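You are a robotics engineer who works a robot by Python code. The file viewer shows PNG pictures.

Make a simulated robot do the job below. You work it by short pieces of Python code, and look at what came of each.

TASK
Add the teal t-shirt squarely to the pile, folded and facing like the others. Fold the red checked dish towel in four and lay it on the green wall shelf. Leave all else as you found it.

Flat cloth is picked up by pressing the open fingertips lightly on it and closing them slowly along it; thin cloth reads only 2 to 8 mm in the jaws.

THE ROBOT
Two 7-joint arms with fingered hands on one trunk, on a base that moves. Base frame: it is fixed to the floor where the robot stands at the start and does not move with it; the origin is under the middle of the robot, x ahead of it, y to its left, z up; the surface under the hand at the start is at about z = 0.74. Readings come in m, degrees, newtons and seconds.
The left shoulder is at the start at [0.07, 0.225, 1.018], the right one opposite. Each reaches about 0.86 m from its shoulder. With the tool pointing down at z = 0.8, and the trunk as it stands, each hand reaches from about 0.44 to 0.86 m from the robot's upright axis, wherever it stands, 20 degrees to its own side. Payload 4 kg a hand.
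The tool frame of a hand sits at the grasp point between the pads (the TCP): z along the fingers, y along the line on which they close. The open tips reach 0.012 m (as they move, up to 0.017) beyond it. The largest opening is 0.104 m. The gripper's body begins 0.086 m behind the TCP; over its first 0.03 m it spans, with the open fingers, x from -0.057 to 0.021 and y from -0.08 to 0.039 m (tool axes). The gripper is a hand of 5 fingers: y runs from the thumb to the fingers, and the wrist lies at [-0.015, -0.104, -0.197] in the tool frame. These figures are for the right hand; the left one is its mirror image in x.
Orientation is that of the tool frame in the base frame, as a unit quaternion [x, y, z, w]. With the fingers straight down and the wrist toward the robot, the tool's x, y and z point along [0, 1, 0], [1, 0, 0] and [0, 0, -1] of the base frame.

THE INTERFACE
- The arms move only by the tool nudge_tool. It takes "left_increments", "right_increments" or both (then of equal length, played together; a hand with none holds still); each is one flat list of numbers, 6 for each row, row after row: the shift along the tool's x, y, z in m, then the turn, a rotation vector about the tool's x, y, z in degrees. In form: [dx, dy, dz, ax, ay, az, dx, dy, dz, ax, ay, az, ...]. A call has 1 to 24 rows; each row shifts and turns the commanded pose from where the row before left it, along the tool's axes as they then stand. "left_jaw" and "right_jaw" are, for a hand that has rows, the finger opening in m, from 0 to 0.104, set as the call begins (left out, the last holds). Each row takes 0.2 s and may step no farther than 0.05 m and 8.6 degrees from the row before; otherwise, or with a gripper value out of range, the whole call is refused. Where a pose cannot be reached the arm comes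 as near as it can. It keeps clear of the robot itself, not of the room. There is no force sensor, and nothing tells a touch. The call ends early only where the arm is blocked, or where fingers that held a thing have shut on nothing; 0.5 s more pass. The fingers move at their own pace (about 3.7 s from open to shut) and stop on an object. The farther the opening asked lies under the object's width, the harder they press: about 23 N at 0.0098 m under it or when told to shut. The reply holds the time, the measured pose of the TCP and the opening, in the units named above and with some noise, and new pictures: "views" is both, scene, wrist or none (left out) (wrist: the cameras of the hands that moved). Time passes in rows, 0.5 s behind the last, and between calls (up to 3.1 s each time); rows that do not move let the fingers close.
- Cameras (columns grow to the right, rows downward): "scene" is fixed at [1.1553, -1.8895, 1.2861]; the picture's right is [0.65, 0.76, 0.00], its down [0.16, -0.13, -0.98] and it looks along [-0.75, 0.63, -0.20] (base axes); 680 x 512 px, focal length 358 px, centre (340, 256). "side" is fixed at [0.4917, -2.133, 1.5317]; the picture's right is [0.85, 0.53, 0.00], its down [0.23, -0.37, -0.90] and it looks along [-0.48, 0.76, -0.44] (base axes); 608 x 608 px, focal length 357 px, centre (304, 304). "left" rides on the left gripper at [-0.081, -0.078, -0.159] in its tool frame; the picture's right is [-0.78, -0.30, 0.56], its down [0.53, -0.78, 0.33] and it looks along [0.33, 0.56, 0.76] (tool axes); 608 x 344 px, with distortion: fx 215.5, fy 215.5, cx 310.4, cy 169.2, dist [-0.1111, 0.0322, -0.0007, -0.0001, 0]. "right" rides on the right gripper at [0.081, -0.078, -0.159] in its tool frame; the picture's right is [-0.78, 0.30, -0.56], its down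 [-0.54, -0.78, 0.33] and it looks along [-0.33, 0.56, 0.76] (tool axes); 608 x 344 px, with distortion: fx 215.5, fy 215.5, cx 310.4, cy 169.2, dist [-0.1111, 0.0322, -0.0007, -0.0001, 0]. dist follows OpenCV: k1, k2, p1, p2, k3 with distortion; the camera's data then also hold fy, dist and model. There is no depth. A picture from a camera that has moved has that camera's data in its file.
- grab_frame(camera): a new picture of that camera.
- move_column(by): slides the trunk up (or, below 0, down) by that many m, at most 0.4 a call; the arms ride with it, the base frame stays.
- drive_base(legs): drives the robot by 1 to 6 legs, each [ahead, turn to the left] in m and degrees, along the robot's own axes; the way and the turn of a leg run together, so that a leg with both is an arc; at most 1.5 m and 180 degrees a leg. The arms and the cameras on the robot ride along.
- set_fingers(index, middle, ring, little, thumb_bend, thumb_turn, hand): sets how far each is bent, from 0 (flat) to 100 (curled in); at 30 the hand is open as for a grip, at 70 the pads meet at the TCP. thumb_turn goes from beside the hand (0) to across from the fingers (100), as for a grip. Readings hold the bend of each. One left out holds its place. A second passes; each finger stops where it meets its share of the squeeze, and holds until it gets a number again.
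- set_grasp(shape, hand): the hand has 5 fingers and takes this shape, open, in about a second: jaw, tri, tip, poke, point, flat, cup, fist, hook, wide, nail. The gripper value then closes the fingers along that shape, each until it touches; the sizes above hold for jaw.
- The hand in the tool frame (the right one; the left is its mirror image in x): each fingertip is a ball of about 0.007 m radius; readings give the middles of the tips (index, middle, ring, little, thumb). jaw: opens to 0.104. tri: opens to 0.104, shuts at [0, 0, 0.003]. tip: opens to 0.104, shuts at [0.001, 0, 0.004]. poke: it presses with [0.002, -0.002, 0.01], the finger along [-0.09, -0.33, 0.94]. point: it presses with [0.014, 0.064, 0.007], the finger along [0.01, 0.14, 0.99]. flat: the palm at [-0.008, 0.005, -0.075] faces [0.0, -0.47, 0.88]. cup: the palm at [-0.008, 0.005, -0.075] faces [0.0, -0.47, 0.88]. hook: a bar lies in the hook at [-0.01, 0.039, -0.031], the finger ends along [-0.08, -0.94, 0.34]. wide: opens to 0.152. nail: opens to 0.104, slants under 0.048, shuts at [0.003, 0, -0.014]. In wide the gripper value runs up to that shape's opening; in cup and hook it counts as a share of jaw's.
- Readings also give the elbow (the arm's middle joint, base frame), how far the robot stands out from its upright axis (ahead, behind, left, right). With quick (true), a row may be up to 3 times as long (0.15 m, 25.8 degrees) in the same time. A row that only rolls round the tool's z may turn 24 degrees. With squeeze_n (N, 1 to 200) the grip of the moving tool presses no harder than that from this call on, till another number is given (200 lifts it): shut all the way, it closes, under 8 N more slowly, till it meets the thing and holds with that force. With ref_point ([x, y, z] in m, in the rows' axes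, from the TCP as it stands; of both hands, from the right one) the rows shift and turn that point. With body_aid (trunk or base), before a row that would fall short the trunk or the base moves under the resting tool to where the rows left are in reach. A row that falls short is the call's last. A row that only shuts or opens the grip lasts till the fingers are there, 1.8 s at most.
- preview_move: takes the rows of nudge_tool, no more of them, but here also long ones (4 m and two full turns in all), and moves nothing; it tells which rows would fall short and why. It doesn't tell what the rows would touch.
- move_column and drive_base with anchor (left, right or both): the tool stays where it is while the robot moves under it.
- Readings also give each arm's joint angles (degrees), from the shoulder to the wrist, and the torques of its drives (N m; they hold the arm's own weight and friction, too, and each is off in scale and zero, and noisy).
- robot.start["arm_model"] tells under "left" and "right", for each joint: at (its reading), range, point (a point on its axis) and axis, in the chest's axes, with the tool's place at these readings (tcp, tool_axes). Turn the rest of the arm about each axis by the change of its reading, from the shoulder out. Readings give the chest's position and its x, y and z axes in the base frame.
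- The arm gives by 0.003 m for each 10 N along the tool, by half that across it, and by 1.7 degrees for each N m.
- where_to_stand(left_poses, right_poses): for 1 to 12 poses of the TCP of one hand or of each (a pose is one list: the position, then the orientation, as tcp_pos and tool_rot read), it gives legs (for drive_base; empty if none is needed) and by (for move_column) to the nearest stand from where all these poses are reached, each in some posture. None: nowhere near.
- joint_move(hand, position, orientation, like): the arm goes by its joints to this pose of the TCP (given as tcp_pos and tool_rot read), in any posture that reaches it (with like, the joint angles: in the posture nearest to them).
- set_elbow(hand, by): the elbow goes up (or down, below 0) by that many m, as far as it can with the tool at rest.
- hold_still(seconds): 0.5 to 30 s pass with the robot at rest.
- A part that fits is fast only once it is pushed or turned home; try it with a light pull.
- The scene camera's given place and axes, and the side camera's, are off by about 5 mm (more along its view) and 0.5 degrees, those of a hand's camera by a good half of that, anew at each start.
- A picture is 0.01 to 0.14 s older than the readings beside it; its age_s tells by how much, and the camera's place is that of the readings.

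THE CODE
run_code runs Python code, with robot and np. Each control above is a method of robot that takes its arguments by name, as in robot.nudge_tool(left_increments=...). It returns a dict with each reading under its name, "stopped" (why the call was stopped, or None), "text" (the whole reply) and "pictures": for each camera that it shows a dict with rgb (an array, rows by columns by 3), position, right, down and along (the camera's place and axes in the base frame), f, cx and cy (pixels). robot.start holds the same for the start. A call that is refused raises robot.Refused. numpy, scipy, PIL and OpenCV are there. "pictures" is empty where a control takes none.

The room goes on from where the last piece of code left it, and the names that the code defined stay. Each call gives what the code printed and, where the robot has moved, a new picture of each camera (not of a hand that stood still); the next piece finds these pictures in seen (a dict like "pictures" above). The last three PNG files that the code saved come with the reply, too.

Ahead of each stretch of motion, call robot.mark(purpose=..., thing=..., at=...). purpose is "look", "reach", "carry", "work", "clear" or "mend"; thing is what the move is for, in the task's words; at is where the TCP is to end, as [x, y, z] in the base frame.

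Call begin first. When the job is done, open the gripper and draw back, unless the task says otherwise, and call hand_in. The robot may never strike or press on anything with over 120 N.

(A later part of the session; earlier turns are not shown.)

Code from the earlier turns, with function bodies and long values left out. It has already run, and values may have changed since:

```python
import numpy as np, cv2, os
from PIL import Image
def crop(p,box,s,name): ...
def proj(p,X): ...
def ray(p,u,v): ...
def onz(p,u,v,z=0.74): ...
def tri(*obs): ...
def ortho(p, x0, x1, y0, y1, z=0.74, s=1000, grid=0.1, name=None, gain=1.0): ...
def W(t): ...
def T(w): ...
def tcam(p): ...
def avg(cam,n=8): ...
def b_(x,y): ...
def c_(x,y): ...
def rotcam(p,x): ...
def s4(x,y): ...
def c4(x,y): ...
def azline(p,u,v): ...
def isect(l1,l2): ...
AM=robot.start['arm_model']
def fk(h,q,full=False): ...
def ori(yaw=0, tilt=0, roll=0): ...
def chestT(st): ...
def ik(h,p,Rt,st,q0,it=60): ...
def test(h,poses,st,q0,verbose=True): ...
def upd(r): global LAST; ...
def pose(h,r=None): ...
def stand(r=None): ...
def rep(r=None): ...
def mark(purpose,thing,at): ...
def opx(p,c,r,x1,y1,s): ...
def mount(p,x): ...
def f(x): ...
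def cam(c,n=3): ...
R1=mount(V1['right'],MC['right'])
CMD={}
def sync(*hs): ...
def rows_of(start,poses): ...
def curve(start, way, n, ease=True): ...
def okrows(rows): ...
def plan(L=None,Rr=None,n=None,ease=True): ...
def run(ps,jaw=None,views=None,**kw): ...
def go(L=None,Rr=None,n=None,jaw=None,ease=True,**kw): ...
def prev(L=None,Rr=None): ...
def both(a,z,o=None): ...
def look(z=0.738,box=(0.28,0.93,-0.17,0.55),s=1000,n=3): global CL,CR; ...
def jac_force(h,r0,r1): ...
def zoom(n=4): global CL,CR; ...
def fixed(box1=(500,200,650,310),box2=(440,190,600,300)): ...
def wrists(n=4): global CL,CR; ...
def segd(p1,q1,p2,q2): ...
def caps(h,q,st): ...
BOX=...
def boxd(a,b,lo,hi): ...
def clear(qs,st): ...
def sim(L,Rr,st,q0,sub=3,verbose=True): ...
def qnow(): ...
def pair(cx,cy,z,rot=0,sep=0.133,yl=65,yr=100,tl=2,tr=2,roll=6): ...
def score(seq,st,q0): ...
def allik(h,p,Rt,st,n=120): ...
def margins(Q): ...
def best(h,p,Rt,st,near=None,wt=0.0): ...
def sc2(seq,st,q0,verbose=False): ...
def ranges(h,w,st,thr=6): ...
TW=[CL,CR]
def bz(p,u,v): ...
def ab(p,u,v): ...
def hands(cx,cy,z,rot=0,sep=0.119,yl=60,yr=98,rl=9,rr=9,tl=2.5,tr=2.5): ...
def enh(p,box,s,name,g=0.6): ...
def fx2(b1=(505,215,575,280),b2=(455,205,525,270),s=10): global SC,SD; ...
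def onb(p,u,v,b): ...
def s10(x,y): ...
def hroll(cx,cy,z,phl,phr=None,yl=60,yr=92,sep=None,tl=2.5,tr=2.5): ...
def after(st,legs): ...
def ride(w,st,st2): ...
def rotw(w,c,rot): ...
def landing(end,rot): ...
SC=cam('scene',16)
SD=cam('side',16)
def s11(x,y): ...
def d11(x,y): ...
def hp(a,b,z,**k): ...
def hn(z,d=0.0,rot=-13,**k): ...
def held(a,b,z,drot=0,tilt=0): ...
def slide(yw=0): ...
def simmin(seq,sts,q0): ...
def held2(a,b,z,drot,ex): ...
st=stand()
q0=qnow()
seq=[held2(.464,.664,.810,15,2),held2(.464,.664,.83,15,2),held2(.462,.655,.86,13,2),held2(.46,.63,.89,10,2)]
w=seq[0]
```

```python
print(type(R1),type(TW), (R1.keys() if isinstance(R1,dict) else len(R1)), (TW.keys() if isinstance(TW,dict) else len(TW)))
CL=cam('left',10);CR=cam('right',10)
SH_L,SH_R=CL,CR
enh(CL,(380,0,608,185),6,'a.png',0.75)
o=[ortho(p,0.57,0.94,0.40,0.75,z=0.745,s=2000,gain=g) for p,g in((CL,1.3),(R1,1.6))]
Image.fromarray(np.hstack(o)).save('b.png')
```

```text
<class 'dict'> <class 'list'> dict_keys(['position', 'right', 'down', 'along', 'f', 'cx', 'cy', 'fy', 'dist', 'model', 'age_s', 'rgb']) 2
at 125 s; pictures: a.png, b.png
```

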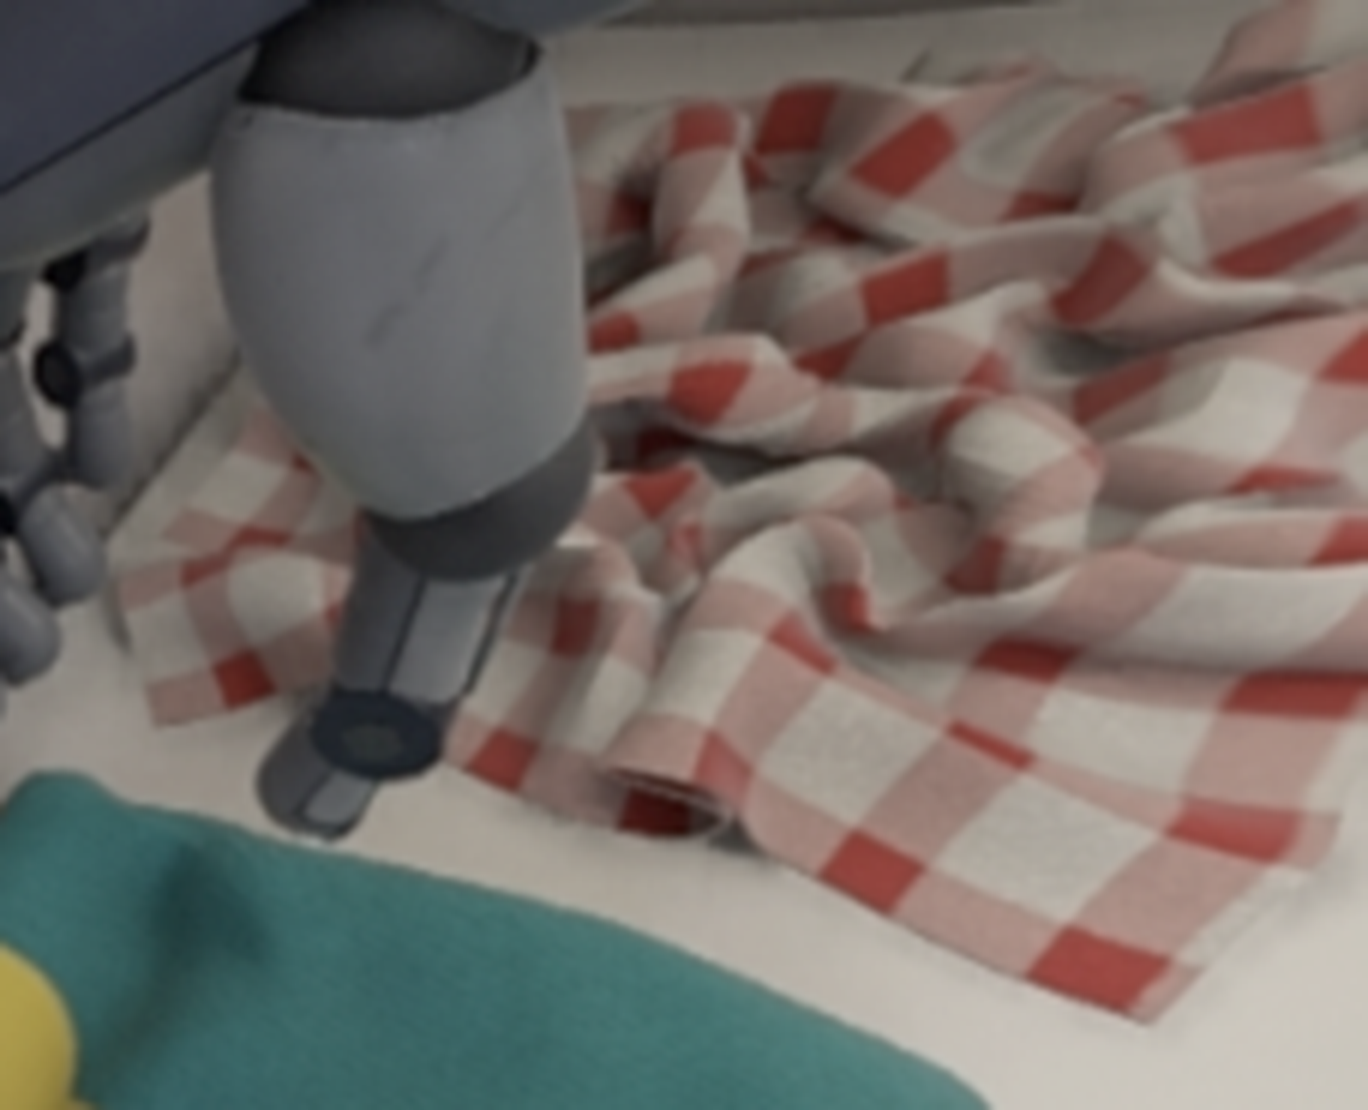

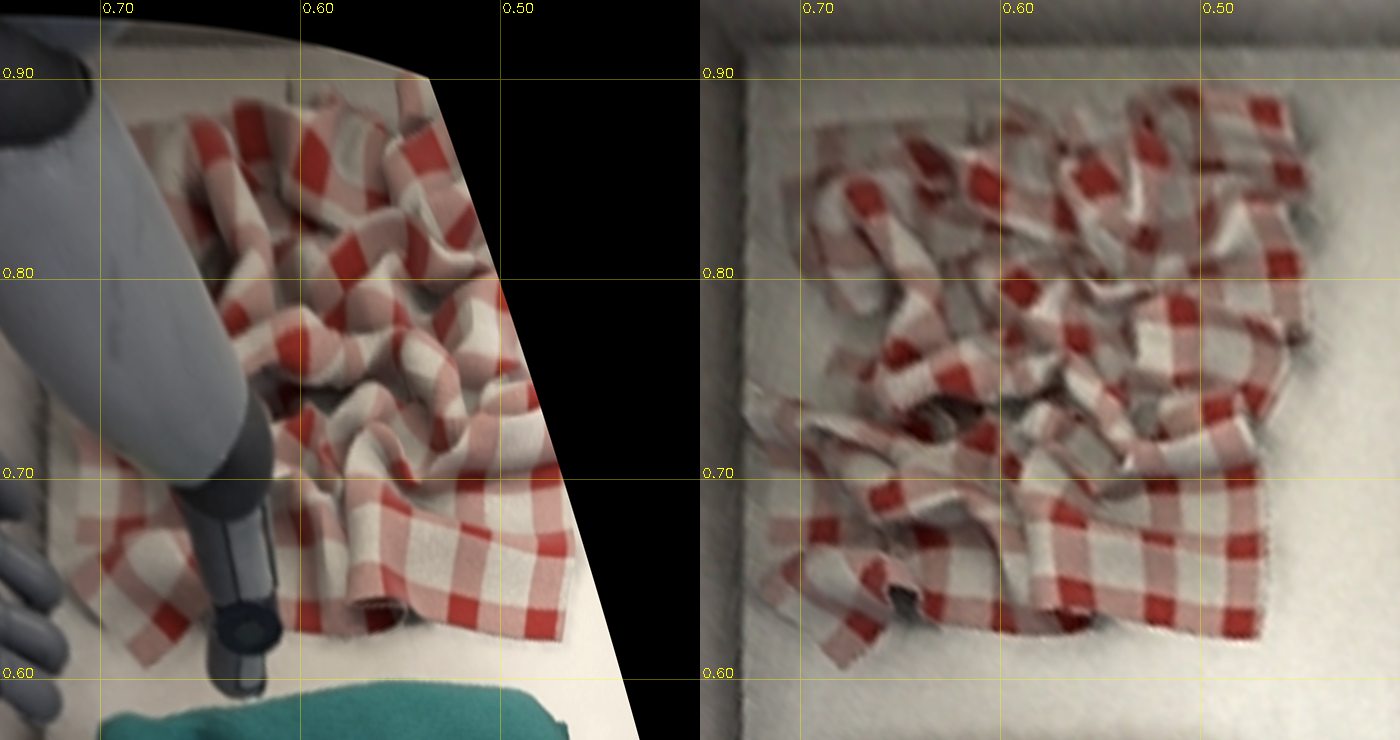

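```python
print(robot.start['text'][:2500])
print(np.array(AM['right']['range']).T, np.array(AM['left']['range']).T)
st=stand();q0=qnow()
wayR=[((.59,.555,.845),ori(50,1,6)),((.652,.498,.785),ori(8,1,1)),((.657,.495,.748),ori(5,1,0))]
ps=curve(CMD['right'],wayR,14)
q1=sim([None]*len(ps),ps,st,q0)
```

```text
time_s: 0.0
left_tcp_pos: [0.2965, 0.4614, 0.8808]
left_tool_rot: [0.707, 0.707, 0.002, 0.0]
left_width: 0.1036
left_shape: jaw
left_bend: [30.0, 30.0, 30.0, 30.0, 30.0, 97.0]
left_fingertips: [[-0.0063, 0.0576, 0.0042], [0.0114, 0.0583, 0.0042], [0.028, 0.0609, -0.0005], [0.0432, 0.0573, -0.0189], [0.001, -0.0594, 0.0023]]
left_joint angles: [-37.0, 52.9, 76.2, 134.5, 82.3, -95.9, 8.1]
left_joint torques: [0.58, 6.97, 7.21, 0.28, -0.24, 0.81, 0.15]
left_elbow: [-0.037, 0.5, 0.868]
right_tcp_pos: [0.6067, 0.0259, 0.963]
right_tool_rot: [0.707, 0.707, 0.0, 0.0]
right_width: 0.1036
right_shape: jaw
right_bend: [30.0, 30.0, 30.0, 30.0, 30.0, 97.0]
right_fingertips: [[0.0059, 0.0575, 0.0033], [-0.0108, 0.0588, 0.0043], [-0.0284, 0.0585, 0.0006], [-0.0436, 0.0576, -0.0191], [0.0, -0.0592, 0.0025]]
right_joint angles: [93.9, 9.1, -69.6, 81.0, 55.3, -97.2, 63.6]
right_joint torques: [18.73, 0.77, 6.05, -0.93, -0.58, 0.4, 0.07]
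right_elbow: [0.398, -0.259, 1.047]
trunk travel left (down, up): [-0.513, 0.427]
robot x, y, heading: [0.0002, 0.0002, 0.1]
stands out: [0.68, 0.27, 0.57, 0.33]
chest position: [0.0001, 0.0002, 1.0176]
chest axes: [[1.0, 0.0, -0.0001], [0.0, 1.0, -0.0002], [0.0001, 0.0002, 1.0]]
[[ -66.  -23. -147.    2. -164. -115. -172.]
 [ 170.  147.  147.  144.  164.  115.  172.]] [[ -66.  -23. -147.    2. -164. -115. -172.]
 [ 170.  147.  147.  144.  164.  115.  172.]]
   r e0.000/0 m63(j3) el[0.57 0.2  1.11] |  ((np.float64(0.034), 'rfore-shelf'), (np.float64(0.014), 'cam-cam'))
   r e0.000/0 m62(j3) el[0.58 0.19 1.11] |  ((np.float64(0.033), 'rupper-shelf'), (np.float64(0.016), 'cam-cam'))
   r e0.000/0 m59(j4) el[0.58 0.18 1.11] |  ((np.float64(0.031), 'rupper-shelf'), (np.float64(0.019), 'cam-cam'))
   r e0.000/0 m56(j4) el[0.58 0.17 1.11] |  ((np.float64(0.029), 'rupper-shelf'), (np.float64(0.024), 'cam-cam'))
   r e0.000/0 m54(j4) el[0.59 0.16 1.11] |  ((np.float64(0.026), 'rupper-shelf'), (np.float64(0.031), 'cam-cam'))
   r e0.000/0 m52(j4) el[0.59 0.15 1.1 ] |  ((np.float64(0.024), 'rupper-shelf'), (np.float64(0.041), 'cam-cam'))
   r e0.000/0 m51(j4) el[0.59 0.15 1.1 ] |  ((np.float64(0.022), 'rupper-shelf'), (np.float64(0.053), 'cam-cam'))
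   r e0.000/0 m51(j4) el[0.59 0.15 1.1 ] |  ((np.float64(0.021), 'rupper-shelf'), (np.float64(0.067), 'cam-cam'))
   r e0.000/0 m50(j6) el[0.58 0.15 1.09] |  ((np.float64(0.02), 'rupper-shelf'), (np.float64(0.084), 'cam-cam'))
   r e0.000/0 m45(j6) el[0.58 0.15 1.09] |  ((np.float64(0.019), 'rupper-shelf'), (np.float64(0.1), 'cam-fore'))
   r e0.000/0 m42(j6) el[0.58 0.16 1.08] |  ((np.float64(0.019), 'rupper-shelf'), (np.float64(0.102), 'cam-fore'))
   r e0.000/0 m39(j6) el[0.58 0.16 1.07] |  ((np.float64(0.021), 'rupper-shelf'), (np.float64(0.104), 'cam-fore'))
   r e0.000/0 m38(j6) el[0.57 0.17 1.07] |  ((np.float64(0.024), 'rupper-shelf'), (np.float64(0.111), 'cam-fore'))
   r e0.000/0 m39(j6) el[0.57 0.18 1.05] |  ((np.float64(0.031), 'rupper-shelf'), (np.float64(0.125), 'cam-fore'))
at 125 s; pictures: none, as the robot has not moved
```

```python
def wr(h,w): return np.asarray(w[0])+w[1]@np.array([(-.015 if h=='right' else .015),-.104,-.197])
def fromwr(h,p,Rt): return (np.asarray(p)-Rt@np.array([(-.015 if h=='right' else .015),-.104,-.197]),Rt)
print(wr('right',CMD['right']))
PR=(np.array((.657,.495,.748)),ori(6,1,0))
print(wr('right',PR))
wayR=[fromwr('right',(.553,.513,1.045),ori(55,1,6)),fromwr('right',(.554,.492,.995),ori(17,1,2)),((.657,.496,.772),ori(6,1,0)),PR]
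for w in wayR: print(np.round(w[0],3))
ps=curve(CMD['right'],wayR,14)
q1=sim([None]*len(ps),ps,st,q0)
print('drag')
wR=[((.645,.44,.772),ori(6,1,0)),((.615,.15,.775),ori(8,1,0))]
wL=[((.25,.635,.87),ori(62,1,0))]
pR=curve(PR,wR,10);pL=curve(CMD['left'],wL,10)
q2=sim(pL,pR,st,q1)
print('turn')
qs=q2
for t in np.linspace(0,-45,7)[1:]:
    s2=after(st,[[0,t]]);l=ride(pL[-1],st,s2);qs=sim([l],[pR[-1]],s2,qs)
print(l[0],s2)
sim([((.58,.46,.82),ori(5,1,0)),((.65,.46,.748),ori(0,1,0))],[pR[-1]]*2,s2,qs)
```

```text
[0.5709 0.5215 1.0805]
[0.5517 0.4689 0.9432]
[0.586 0.621 0.852]
[0.65  0.544 0.8  ]
[0.657 0.496 0.772]
[0.657 0.495 0.748]
   r e0.000/0 m62(j2) el[0.57 0.21 1.11] |  ((np.float64(0.034), 'rfore-shelf'), (np.float64(0.015), 'cam-cam'))
   r e0.000/0 m62(j3) el[0.57 0.21 1.11] |  ((np.float64(0.036), 'rfore-shelf'), (np.float64(0.018), 'cam-cam'))
   r e0.000/0 m60(j3) el[0.57 0.2  1.11] |  ((np.float64(0.037), 'rfore-shelf'), (np.float64(0.023), 'cam-cam'))
   r e0.000/0 m59(j3) el[0.57 0.2  1.11] |  ((np.float64(0.037), 'rupper-shelf'), (np.float64(0.031), 'cam-cam'))
   r e0.000/0 m58(j3) el[0.57 0.2  1.11] |  ((np.float64(0.036), 'rupper-shelf'), (np.float64(0.043), 'cam-cam'))
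   r e0.000/0 m58(j3) el[0.57 0.21 1.1 ] |  ((np.float64(0.036), 'rupper-shelf'), (np.float64(0.058), 'cam-cam'))
   r e0.000/0 m57(j3) el[0.57 0.21 1.1 ] |  ((np.float64(0.036), 'rupper-shelf'), (np.float64(0.072), 'hand-cam'))
   r e0.000/0 m57(j6) el[0.57 0.21 1.1 ] |  ((np.float64(0.035), 'rupper-shelf'), (np.float64(0.079), 'cam-fore'))
   r e0.000/0 m53(j6) el[0.57 0.2  1.09] |  ((np.float64(0.032), 'rupper-shelf'), (np.float64(0.083), 'cam-fore'))
   r e0.000/0 m49(j6) el[0.57 0.2  1.09] |  ((np.float64(0.03), 'rupper-shelf'), (np.float64(0.089), 'cam-fore'))
   r e0.000/0 m45(j6) el[0.57 0.19 1.08] |  ((np.float64(0.028), 'rupper-shelf'), (np.float64(0.094), 'cam-fore'))
   r e0.000/0 m41(j6) el[0.57 0.18 1.08] |  ((np.float64(0.024), 'rupper-shelf'), (np.float64(0.104), 'cam-fore'))
   r e0.000/0 m38(j6) el[0.57 0.18 1.07] |  ((np.float64(0.025), 'rupper-shelf'), (np.float64(0.113), 'cam-fore'))
   r e0.000/0 m41(j6) el[0.57 0.18 1.06] |  ((np.float64(0.029), 'rupper-shelf'), (np.float64(0.126), 'cam-fore'))
drag
   l e0.000/0 m39(j2) el[0.   0.65 1.12] | r e0.000/0 m39(j6) el[0.58 0.16 1.07] |  ((np.float64(0.021), 'rupper-shelf'), (np.float64(0.131), 'cam-fore'))
   l e0.000/0 m41(j2) el[-0.01  0.65  1.12] | r e0.000/0 m37(j6) el[0.58 0.13 1.08] |  ((np.float64(0.021), 'rupper-shelf'), (np.float64(0.142), 'cam-fore'))
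   l e0.000/0 m41(j6) el[-0.02  0.66  1.12] | r e0.000/0 m36(j6) el[0.59 0.1  1.08] |  ((np.float64(0.025), 'rfore-shelf'), (np.float64(0.166), 'cam-fore'))
   l e0.000/0 m40(j6) el[-0.03  0.66  1.12] | r e0.000/0 m37(j6) el[0.59 0.07 1.09] |  ((np.float64(0.03), 'lupper-wall'), (np.float64(0.191), 'cam-cam'))
   l e0.000/0 m38(j6) el[-0.04  0.66  1.12] | r e0.000/0 m31(j4) el[0.58 0.03 1.1 ] |  ((np.float64(0.027), 'lupper-wall'), (np.float64(0.215), 'cam-cam'))
   l e0.000/0 m37(j4) el[-0.05  0.66  1.12] | r e0.000/0 m25(j4) el[ 0.58 -0.01  1.12] |  ((np.float64(0.024), 'lupper-wall'), (np.float64(0.236), 'lfore-trunk'))
   l e0.000/0 m34(j4) el[-0.07  0.67  1.12] | r e0.000/0 m21(j4) el[ 0.57 -0.04  1.13] |  ((np.float64(0.022), 'lupper-wall'), (np.float64(0.23), 'lfore-trunk'))
   l e0.000/0 m32(j4) el[-0.08  0.67  1.12] | r e0.000/0 m18(j4) el[ 0.55 -0.07  1.15] |  ((np.float64(0.021), 'lupper-wall'), (np.float64(0.225), 'lfore-trunk'))
   l e0.000/0 m30(j4) el[-0.09  0.67  1.13] | r e0.000/0 m16(j4) el[ 0.54 -0.09  1.17] |  ((np.float64(0.02), 'lupper-wall'), (np.float64(0.22), 'lfore-trunk'))
   l e0.000/0 m28(j4) el[-0.09  0.67  1.13] | r e0.000/0 m16(j4) el[ 0.53 -0.11  1.18] |  ((np.float64(0.019), 'lupper-wall'), (np.float64(0.217), 'lfore-trunk'))
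turn
   l e0.000/0 m28(j4) el[-0.03  0.68  1.13] | r e0.000/0 m18(j4) el[ 0.52 -0.13  1.15] |  ((np.float64(0.006), 'lupper-wall'), (np.float64(0.217), 'lfore-trunk'))
   l e0.000/0 m28(j4) el[0.04 0.69 1.13] | r e0.000/0 m21(j4) el[ 0.51 -0.15  1.12] |  ((np.float64(0.002), 'lupper-wall'), (np.float64(0.217), 'lfore-trunk'))
   l e0.000/0 m28(j4) el[0.11 0.68 1.13] | r e0.000/0 m26(j4) el[ 0.49 -0.16  1.1 ] |  ((np.float64(0.007), 'lupper-wall'), (np.float64(0.196), 'cam-cam'))
   l e0.000/0 m28(j4) el[0.18 0.67 1.13] | r e0.000/0 m31(j4) el[ 0.48 -0.17  1.08] |  ((np.float64(0.021), 'lupper-wall'), (np.float64(0.145), 'cam-cam'))
   l e0.000/0 m28(j4) el[0.24 0.65 1.13] | r e0.000/0 m37(j4) el[ 0.46 -0.17  1.06] |  ((np.float64(0.043), 'lupper-wall'), (np.float64(0.1), 'cam-cam'))
   l e0.000/0 m28(j4) el[0.31 0.62 1.13] | r e0.000/0 m43(j4) el[ 0.44 -0.17  1.05] |  ((np.float64(0.074), 'lupper-wall'), (np.float64(0.068), 'cam-cam'))
[0.5244 0.3482 0.87  ] [np.float64(0.04099094671650109), np.float64(0.1603612867474097), np.float64(11.700000000000003), 1.1692]
   l e0.000/0 m42(j3) el[0.26 0.66 1.13] | r e0.000/0 m43(j4) el[ 0.44 -0.17  1.05] |  ((np.float64(0.029), 'lupper-wall'), (np.float64(0.117), 'cam-cam'))
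   l e0.000/0 m39(j3) el[0.3  0.61 1.09] | r e0.000/0 m43(j4) el[ 0.44 -0.17  1.05] |  ((np.float64(0.075), 'lwrist-table'), (np.float64(0.125), 'cam-cam'))
at 125 s; pictures: none, as the robot has not moved
```

```python
mark('reach','red checked dish towel',[.657,.495,.748])
wayR=[fromwr('right',(.553,.513,1.045),ori(55,1,6)),fromwr('right',(.551,.495,.997),ori(16,2,2)),((.657,.497,.775),ori(3,2,0))]
r=go(None,wayR,n=14,jaw=0.038)
rep(); wrists(); print(clear(qnow(),stand()))
look(z=0.742,box=(0.56,0.80,0.40,0.74),s=2000)
```

```text
t 129.0 stopped None stand [ 0.041  0.16  56.7    1.171]
left [0.4034 0.6353 0.8898] yaw,roll,tilt [ 61.1 -10.    1. ] w 0.0414 elb [0.01 0.65 1.12] q [81.0, 14.8, -94.4, 90.0, 43.1, -70.9, 92.6] tq [16.5, -0.43, 10.53, 0.48, -1.23, 0.3, 0.12]
right [0.6568 0.498  0.7753] yaw,roll,tilt [3.2 0.1 2.1] w 0.0389 elb [0.57 0.18 1.07] q [66.5, 42.1, -89.7, 81.3, 34.9, -79.4, 105.3] tq [16.98, 2.72, 5.85, -0.75, -0.57, -0.31, 0.05]
((np.float64(0.026), 'rupper-shelf'), (np.float64(0.107), 'cam-fore'))
at 129 s; pictures: scene, right, side, b.png, a.png
```

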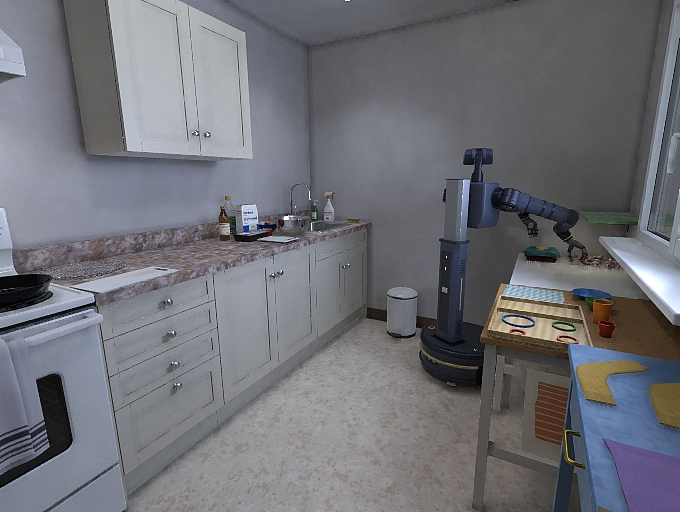

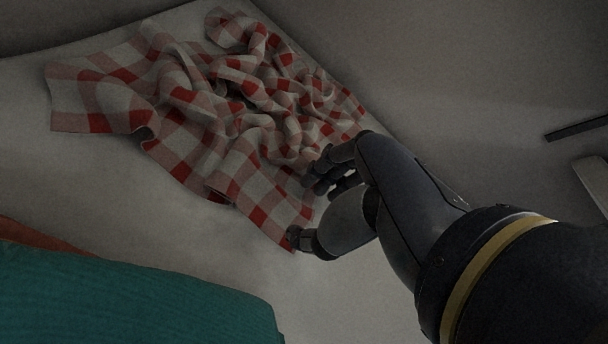

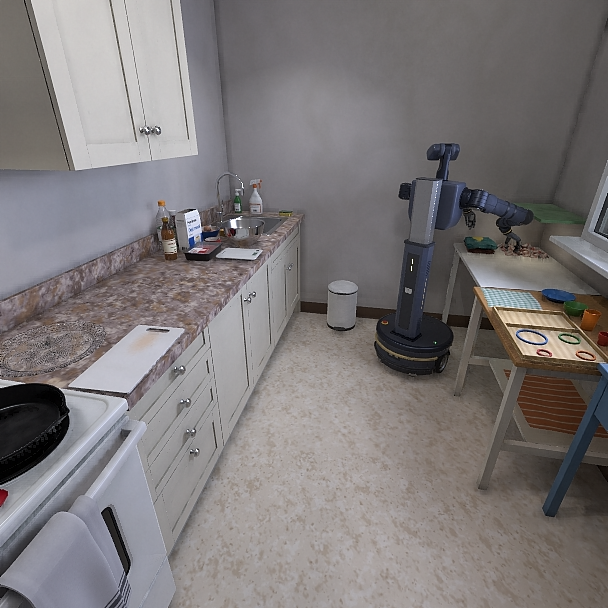

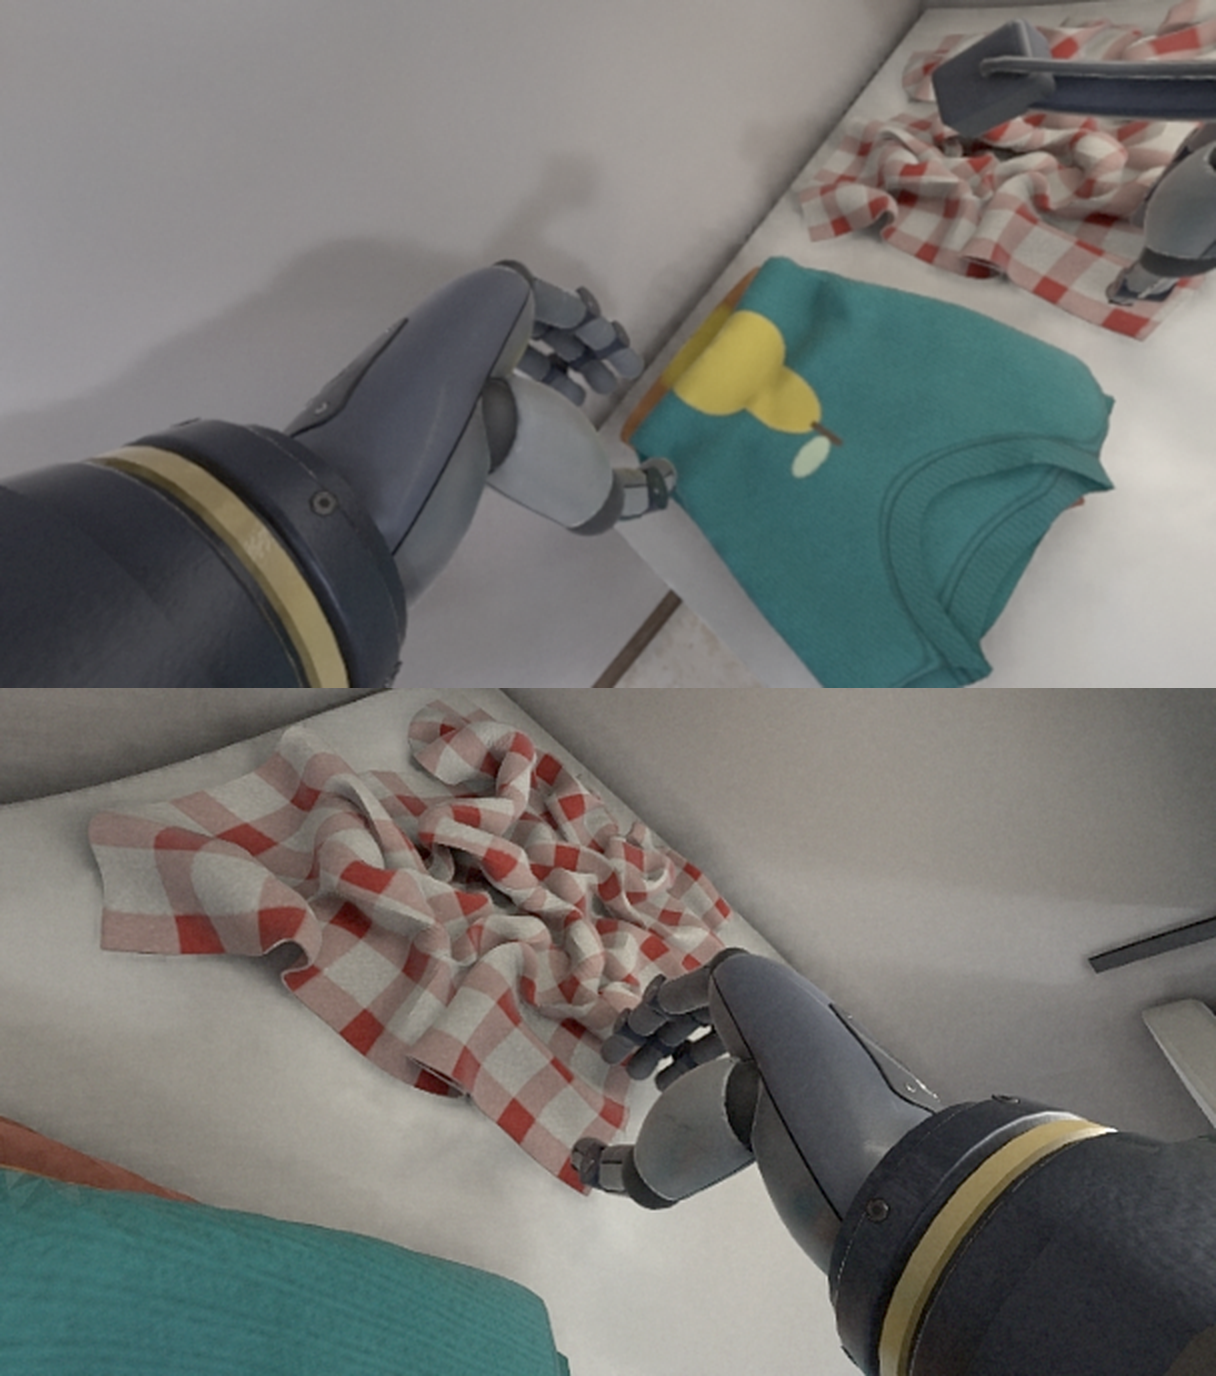

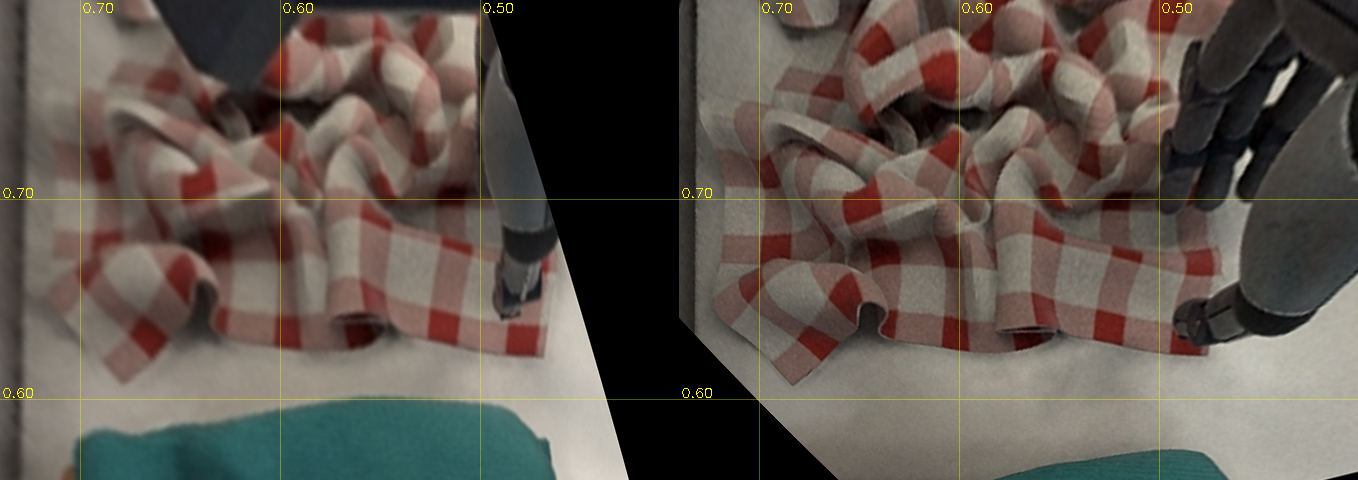

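```python
PR=(np.array((.658,.497,.748)),ori(3,1,0))
r=go(None,[PR],n=3)
r=run({'right':[PR]*8},jaw=0.0)
rep()
mark('work','red checked dish towel',[.615,.13,.775])
r=go(None,[((.652,.485,.770),ori(3,2,0))],n=3)
rep(); wrists(); print(clear(qnow(),stand()))
```

```text
t 133.8 stopped None stand [ 0.041  0.16  56.7    1.171]
left [0.4027 0.6351 0.8903] yaw,roll,tilt [ 61.1 -10.    1. ] w 0.0414 elb [0.01 0.65 1.12] q [81.0, 14.8, -94.4, 90.0, 43.1, -70.9, 92.6] tq [16.17, -0.32, 10.68, 0.53, -1.18, 0.29, 0.16]
right [0.6577 0.4989 0.7517] yaw,roll,tilt [3.2 0.2 1. ] w 0.0 elb [0.56 0.19 1.06] q [64.3, 40.6, -89.3, 77.4, 34.7, -76.3, 104.9] tq [13.51, 3.17, 3.61, -0.87, -0.2, -0.22, 0.0]
t 134.9 stopped None stand [ 0.041  0.16  56.7    1.171]
left [0.4034 0.6354 0.89  ] yaw,roll,tilt [61.1 -9.9  0.9] w 0.0414 elb [0.01 0.65 1.12] q [81.0, 14.8, -94.4, 90.0, 43.1, -70.9, 92.6] tq [16.26, -0.33, 10.68, 0.58, -1.2, 0.27, 0.12]
right [0.6519 0.4862 0.7704] yaw,roll,tilt [3.2 0.  1.5] w 0.0 elb [0.57 0.17 1.06] q [65.0, 43.8, -88.8, 83.8, 34.3, -79.9, 105.9] tq [16.17, 2.79, 5.73, -0.34, -0.53, -0.19, 0.06]
((np.float64(0.024), 'rupper-shelf'), (np.float64(0.112), 'cam-fore'))
at 135 s; pictures: scene, right, side, b.png
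```

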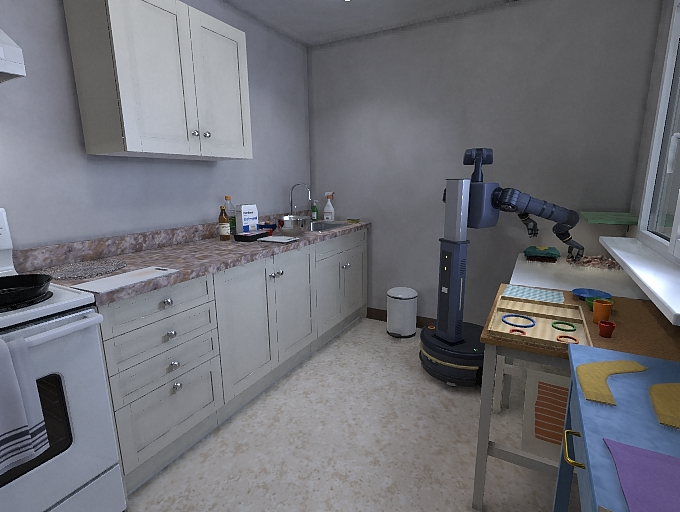

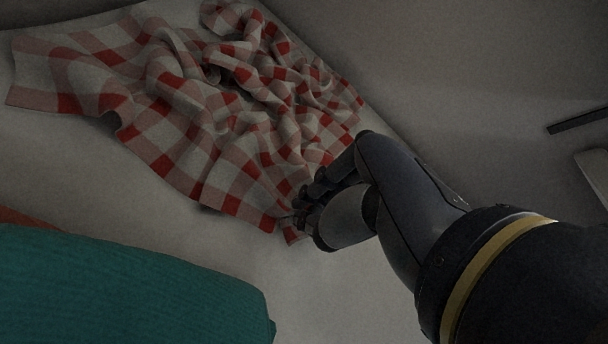

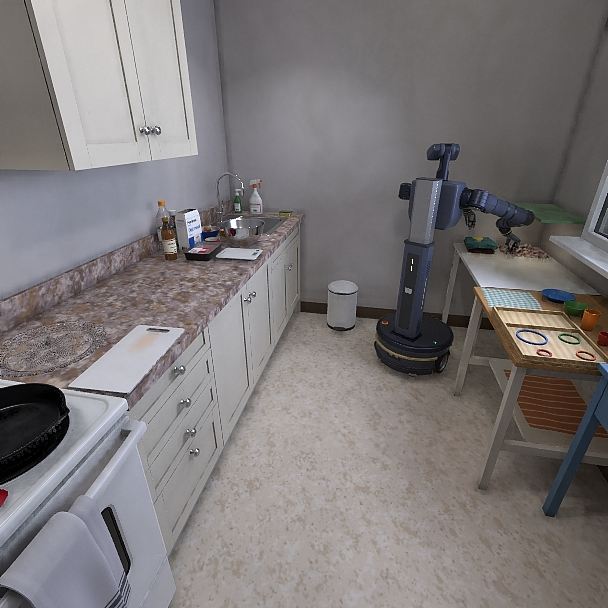

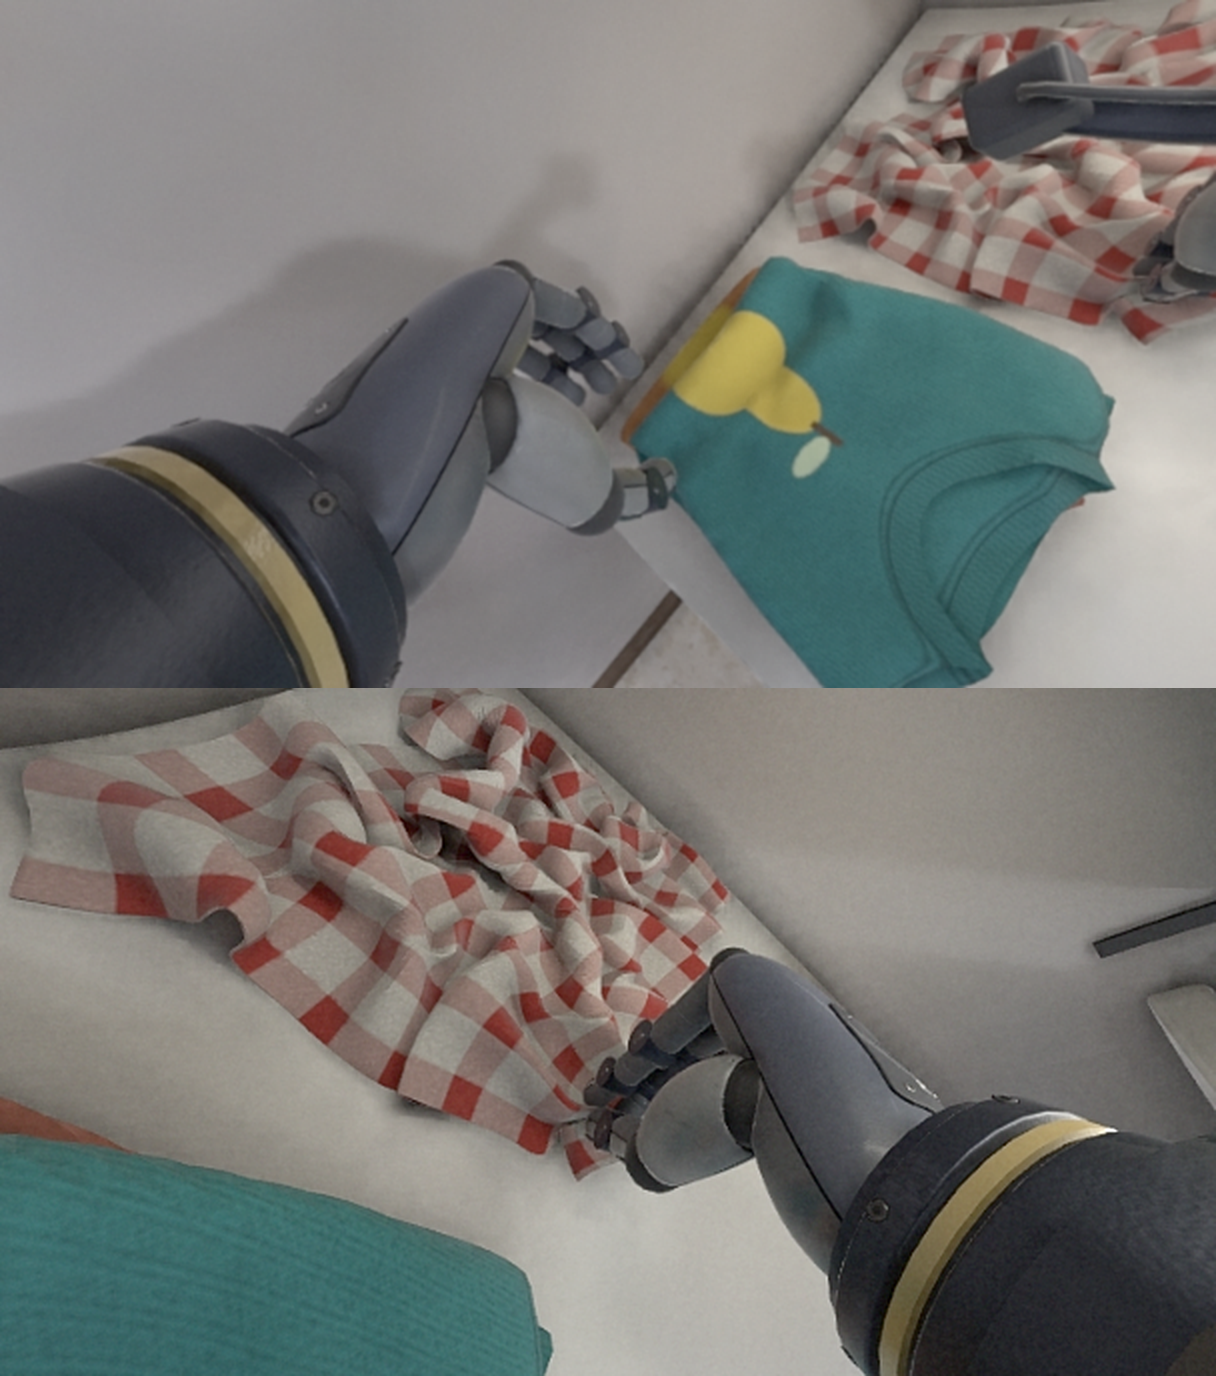

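```python
st=stand();q0=qnow()
wR=[((.64,.43,.775),ori(3,8,0)),((.625,.12,.775),ori(5,8,0))]
wL=[((.39,.63,.86),ori(57,1,-4))]
pR=curve(CMD['right'],wR,12);pL=curve(CMD['left'],wL,12)
q2=sim(pL,pR,st,q0)
print('turn')
qs=q2
for t in np.linspace(0,-42,7)[1:]:
    s2=after(st,[[0,t]]);l=ride(pL[-1],st,s2);qs=sim([l],[pR[-1]],s2,qs)
print(l[0],s2)
_=sim([((.62,.38,.82),ori(5,1,0)),((.66,.41,.748),ori(0,1,0))],[pR[-1]]*2,s2,qs)
```

```text
l e0.000/0 m38(j2) el[0.01 0.65 1.12] | r e0.000/0 m33(j6) el[0.58 0.15 1.07] |  ((np.float64(0.021), 'rupper-shelf'), (np.float64(0.112), 'cam-fore'))
   l e0.000/0 m38(j2) el[0.01 0.65 1.12] | r e0.000/0 m30(j6) el[0.58 0.13 1.07] |  ((np.float64(0.022), 'rupper-shelf'), (np.float64(0.118), 'cam-fore'))
   l e0.000/0 m38(j2) el[0.01 0.65 1.12] | r e0.000/0 m29(j6) el[0.58 0.11 1.07] |  ((np.float64(0.031), 'rfore-shelf'), (np.float64(0.135), 'cam-fore'))
   l e0.000/0 m38(j2) el[0.01 0.65 1.12] | r e0.000/0 m29(j6) el[0.58 0.08 1.08] |  ((np.float64(0.037), 'rfore-shelf'), (np.float64(0.151), 'cam-cam'))
   l e0.000/0 m38(j2) el[0.01 0.65 1.12] | r e0.000/0 m30(j6) el[0.58 0.05 1.09] |  ((np.float64(0.044), 'lupper-wall'), (np.float64(0.164), 'cam-cam'))
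   l e0.000/0 m38(j2) el[0.01 0.64 1.12] | r e0.000/0 m27(j4) el[0.58 0.02 1.1 ] |  ((np.float64(0.044), 'lupper-wall'), (np.float64(0.184), 'cam-cam'))
   l e0.000/0 m38(j2) el[0.01 0.64 1.12] | r e0.000/0 m23(j4) el[ 0.57 -0.01  1.11] |  ((np.float64(0.045), 'lupper-wall'), (np.float64(0.207), 'cam-cam'))
   l e0.000/0 m37(j2) el[0.01 0.64 1.11] | r e0.000/0 m20(j4) el[ 0.57 -0.04  1.13] |  ((np.float64(0.045), 'lupper-wall'), (np.float64(0.231), 'rfore-trunk'))
   l e0.000/0 m37(j2) el[0.01 0.64 1.11] | r e0.000/0 m17(j4) el[ 0.56 -0.07  1.15] |  ((np.float64(0.045), 'lupper-wall'), (np.float64(0.231), 'rfore-trunk'))
   l e0.000/0 m37(j2) el[0.01 0.64 1.11] | r e0.000/0 m16(j4) el[ 0.55 -0.08  1.16] |  ((np.float64(0.045), 'lupper-wall'), (np.float64(0.235), 'rfore-trunk'))
   l e0.000/0 m37(j2) el[0.01 0.64 1.11] | r e0.000/0 m15(j4) el[ 0.54 -0.1   1.18] |  ((np.float64(0.046), 'lupper-wall'), (np.float64(0.241), 'rfore-trunk'))
   l e0.000/0 m37(j2) el[0.02 0.64 1.11] | r e0.000/0 m15(j4) el[ 0.53 -0.11  1.19] |  ((np.float64(0.046), 'lupper-wall'), (np.float64(0.247), 'lfore-trunk'))
turn
   l e0.000/0 m37(j2) el[0.07 0.64 1.11] | r e0.000/0 m17(j4) el[ 0.51 -0.14  1.16] |  ((np.float64(0.046), 'lupper-wall'), (np.float64(0.238), 'rfore-trunk'))
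   l e0.000/0 m37(j2) el[0.13 0.64 1.11] | r e0.000/0 m20(j4) el[ 0.5  -0.16  1.13] |  ((np.float64(0.054), 'lupper-wall'), (np.float64(0.213), 'cam-cam'))
   l e0.000/0 m37(j2) el[0.19 0.62 1.11] | r e0.000/0 m23(j4) el[ 0.49 -0.18  1.11] |  ((np.float64(0.069), 'lupper-wall'), (np.float64(0.161), 'cam-cam'))
   l e0.000/0 m37(j2) el[0.24 0.6  1.11] | r e0.000/0 m27(j4) el[ 0.47 -0.19  1.08] |  ((np.float64(0.083), 'rhand-sill'), (np.float64(0.113), 'cam-cam'))
   l e0.000/0 m37(j2) el[0.3  0.57 1.11] | r e0.000/0 m32(j4) el[ 0.45 -0.19  1.07] |  ((np.float64(0.068), 'lhand-shelf'), (np.float64(0.076), 'cam-cam'))
   l e0.000/0 m37(j2) el[0.34 0.54 1.11] | r e0.000/0 m38(j4) el[ 0.43 -0.19  1.05] |  ((np.float64(0.057), 'lhand-shelf'), (np.float64(0.055), 'wrist-cam'))
[0.6146 0.2758 0.86  ] [np.float64(0.04099094671650109), np.float64(0.1603612867474097), np.float64(14.700000000000003), 1.1708]
   l e0.000/0 m45(j3) el[0.31 0.6  1.11] | r e0.000/0 m38(j4) el[ 0.43 -0.19  1.05] |  ((np.float64(0.077), 'lwrist-shelf'), (np.float64(0.074), 'cam-cam'))
   l e0.000/0 m42(j3) el[0.31 0.57 1.08] | r e0.000/0 m38(j4) el[ 0.43 -0.19  1.05] |  ((np.float64(0.075), 'lwrist-table'), (np.float64(0.106), 'cam-cam'))
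at 135 s; pictures: none, as the robot has not moved
```

```python
mark('work','red checked dish towel',[.625,.12,.775])
r=go(wL,wR,n=14)
rep(); wrists(); print(clear(qnow(),stand()))
look(z=0.742,box=(0.52,0.93,0.05,0.74),s=1100)
```

```text
t 138.2 stopped None stand [ 0.041  0.16  56.7    1.169]
left [0.3896 0.6297 0.8599] yaw,roll,tilt [56.9 -3.8  1. ] w 0.0414 elb [0.02 0.65 1.12] q [80.9, 13.8, -98.7, 90.0, 42.4, -70.9, 89.4] tq [16.06, 0.0, 10.29, 0.61, -1.22, 0.19, 0.21]
right [0.6242 0.1204 0.7753] yaw,roll,tilt [ 4.8 -0.2  7.7] w 0.0 elb [ 0.53 -0.11  1.19] q [46.0, 99.6, -104.2, 129.1, -0.8, -63.6, 130.2] tq [1.6, 8.91, 3.02, -0.03, -0.37, -0.65, 0.04]
((np.float64(0.046), 'lupper-wall'), (np.float64(0.247), 'lfore-trunk'))
at 138 s; pictures: scene, right, left, side, b.png, a.png
```

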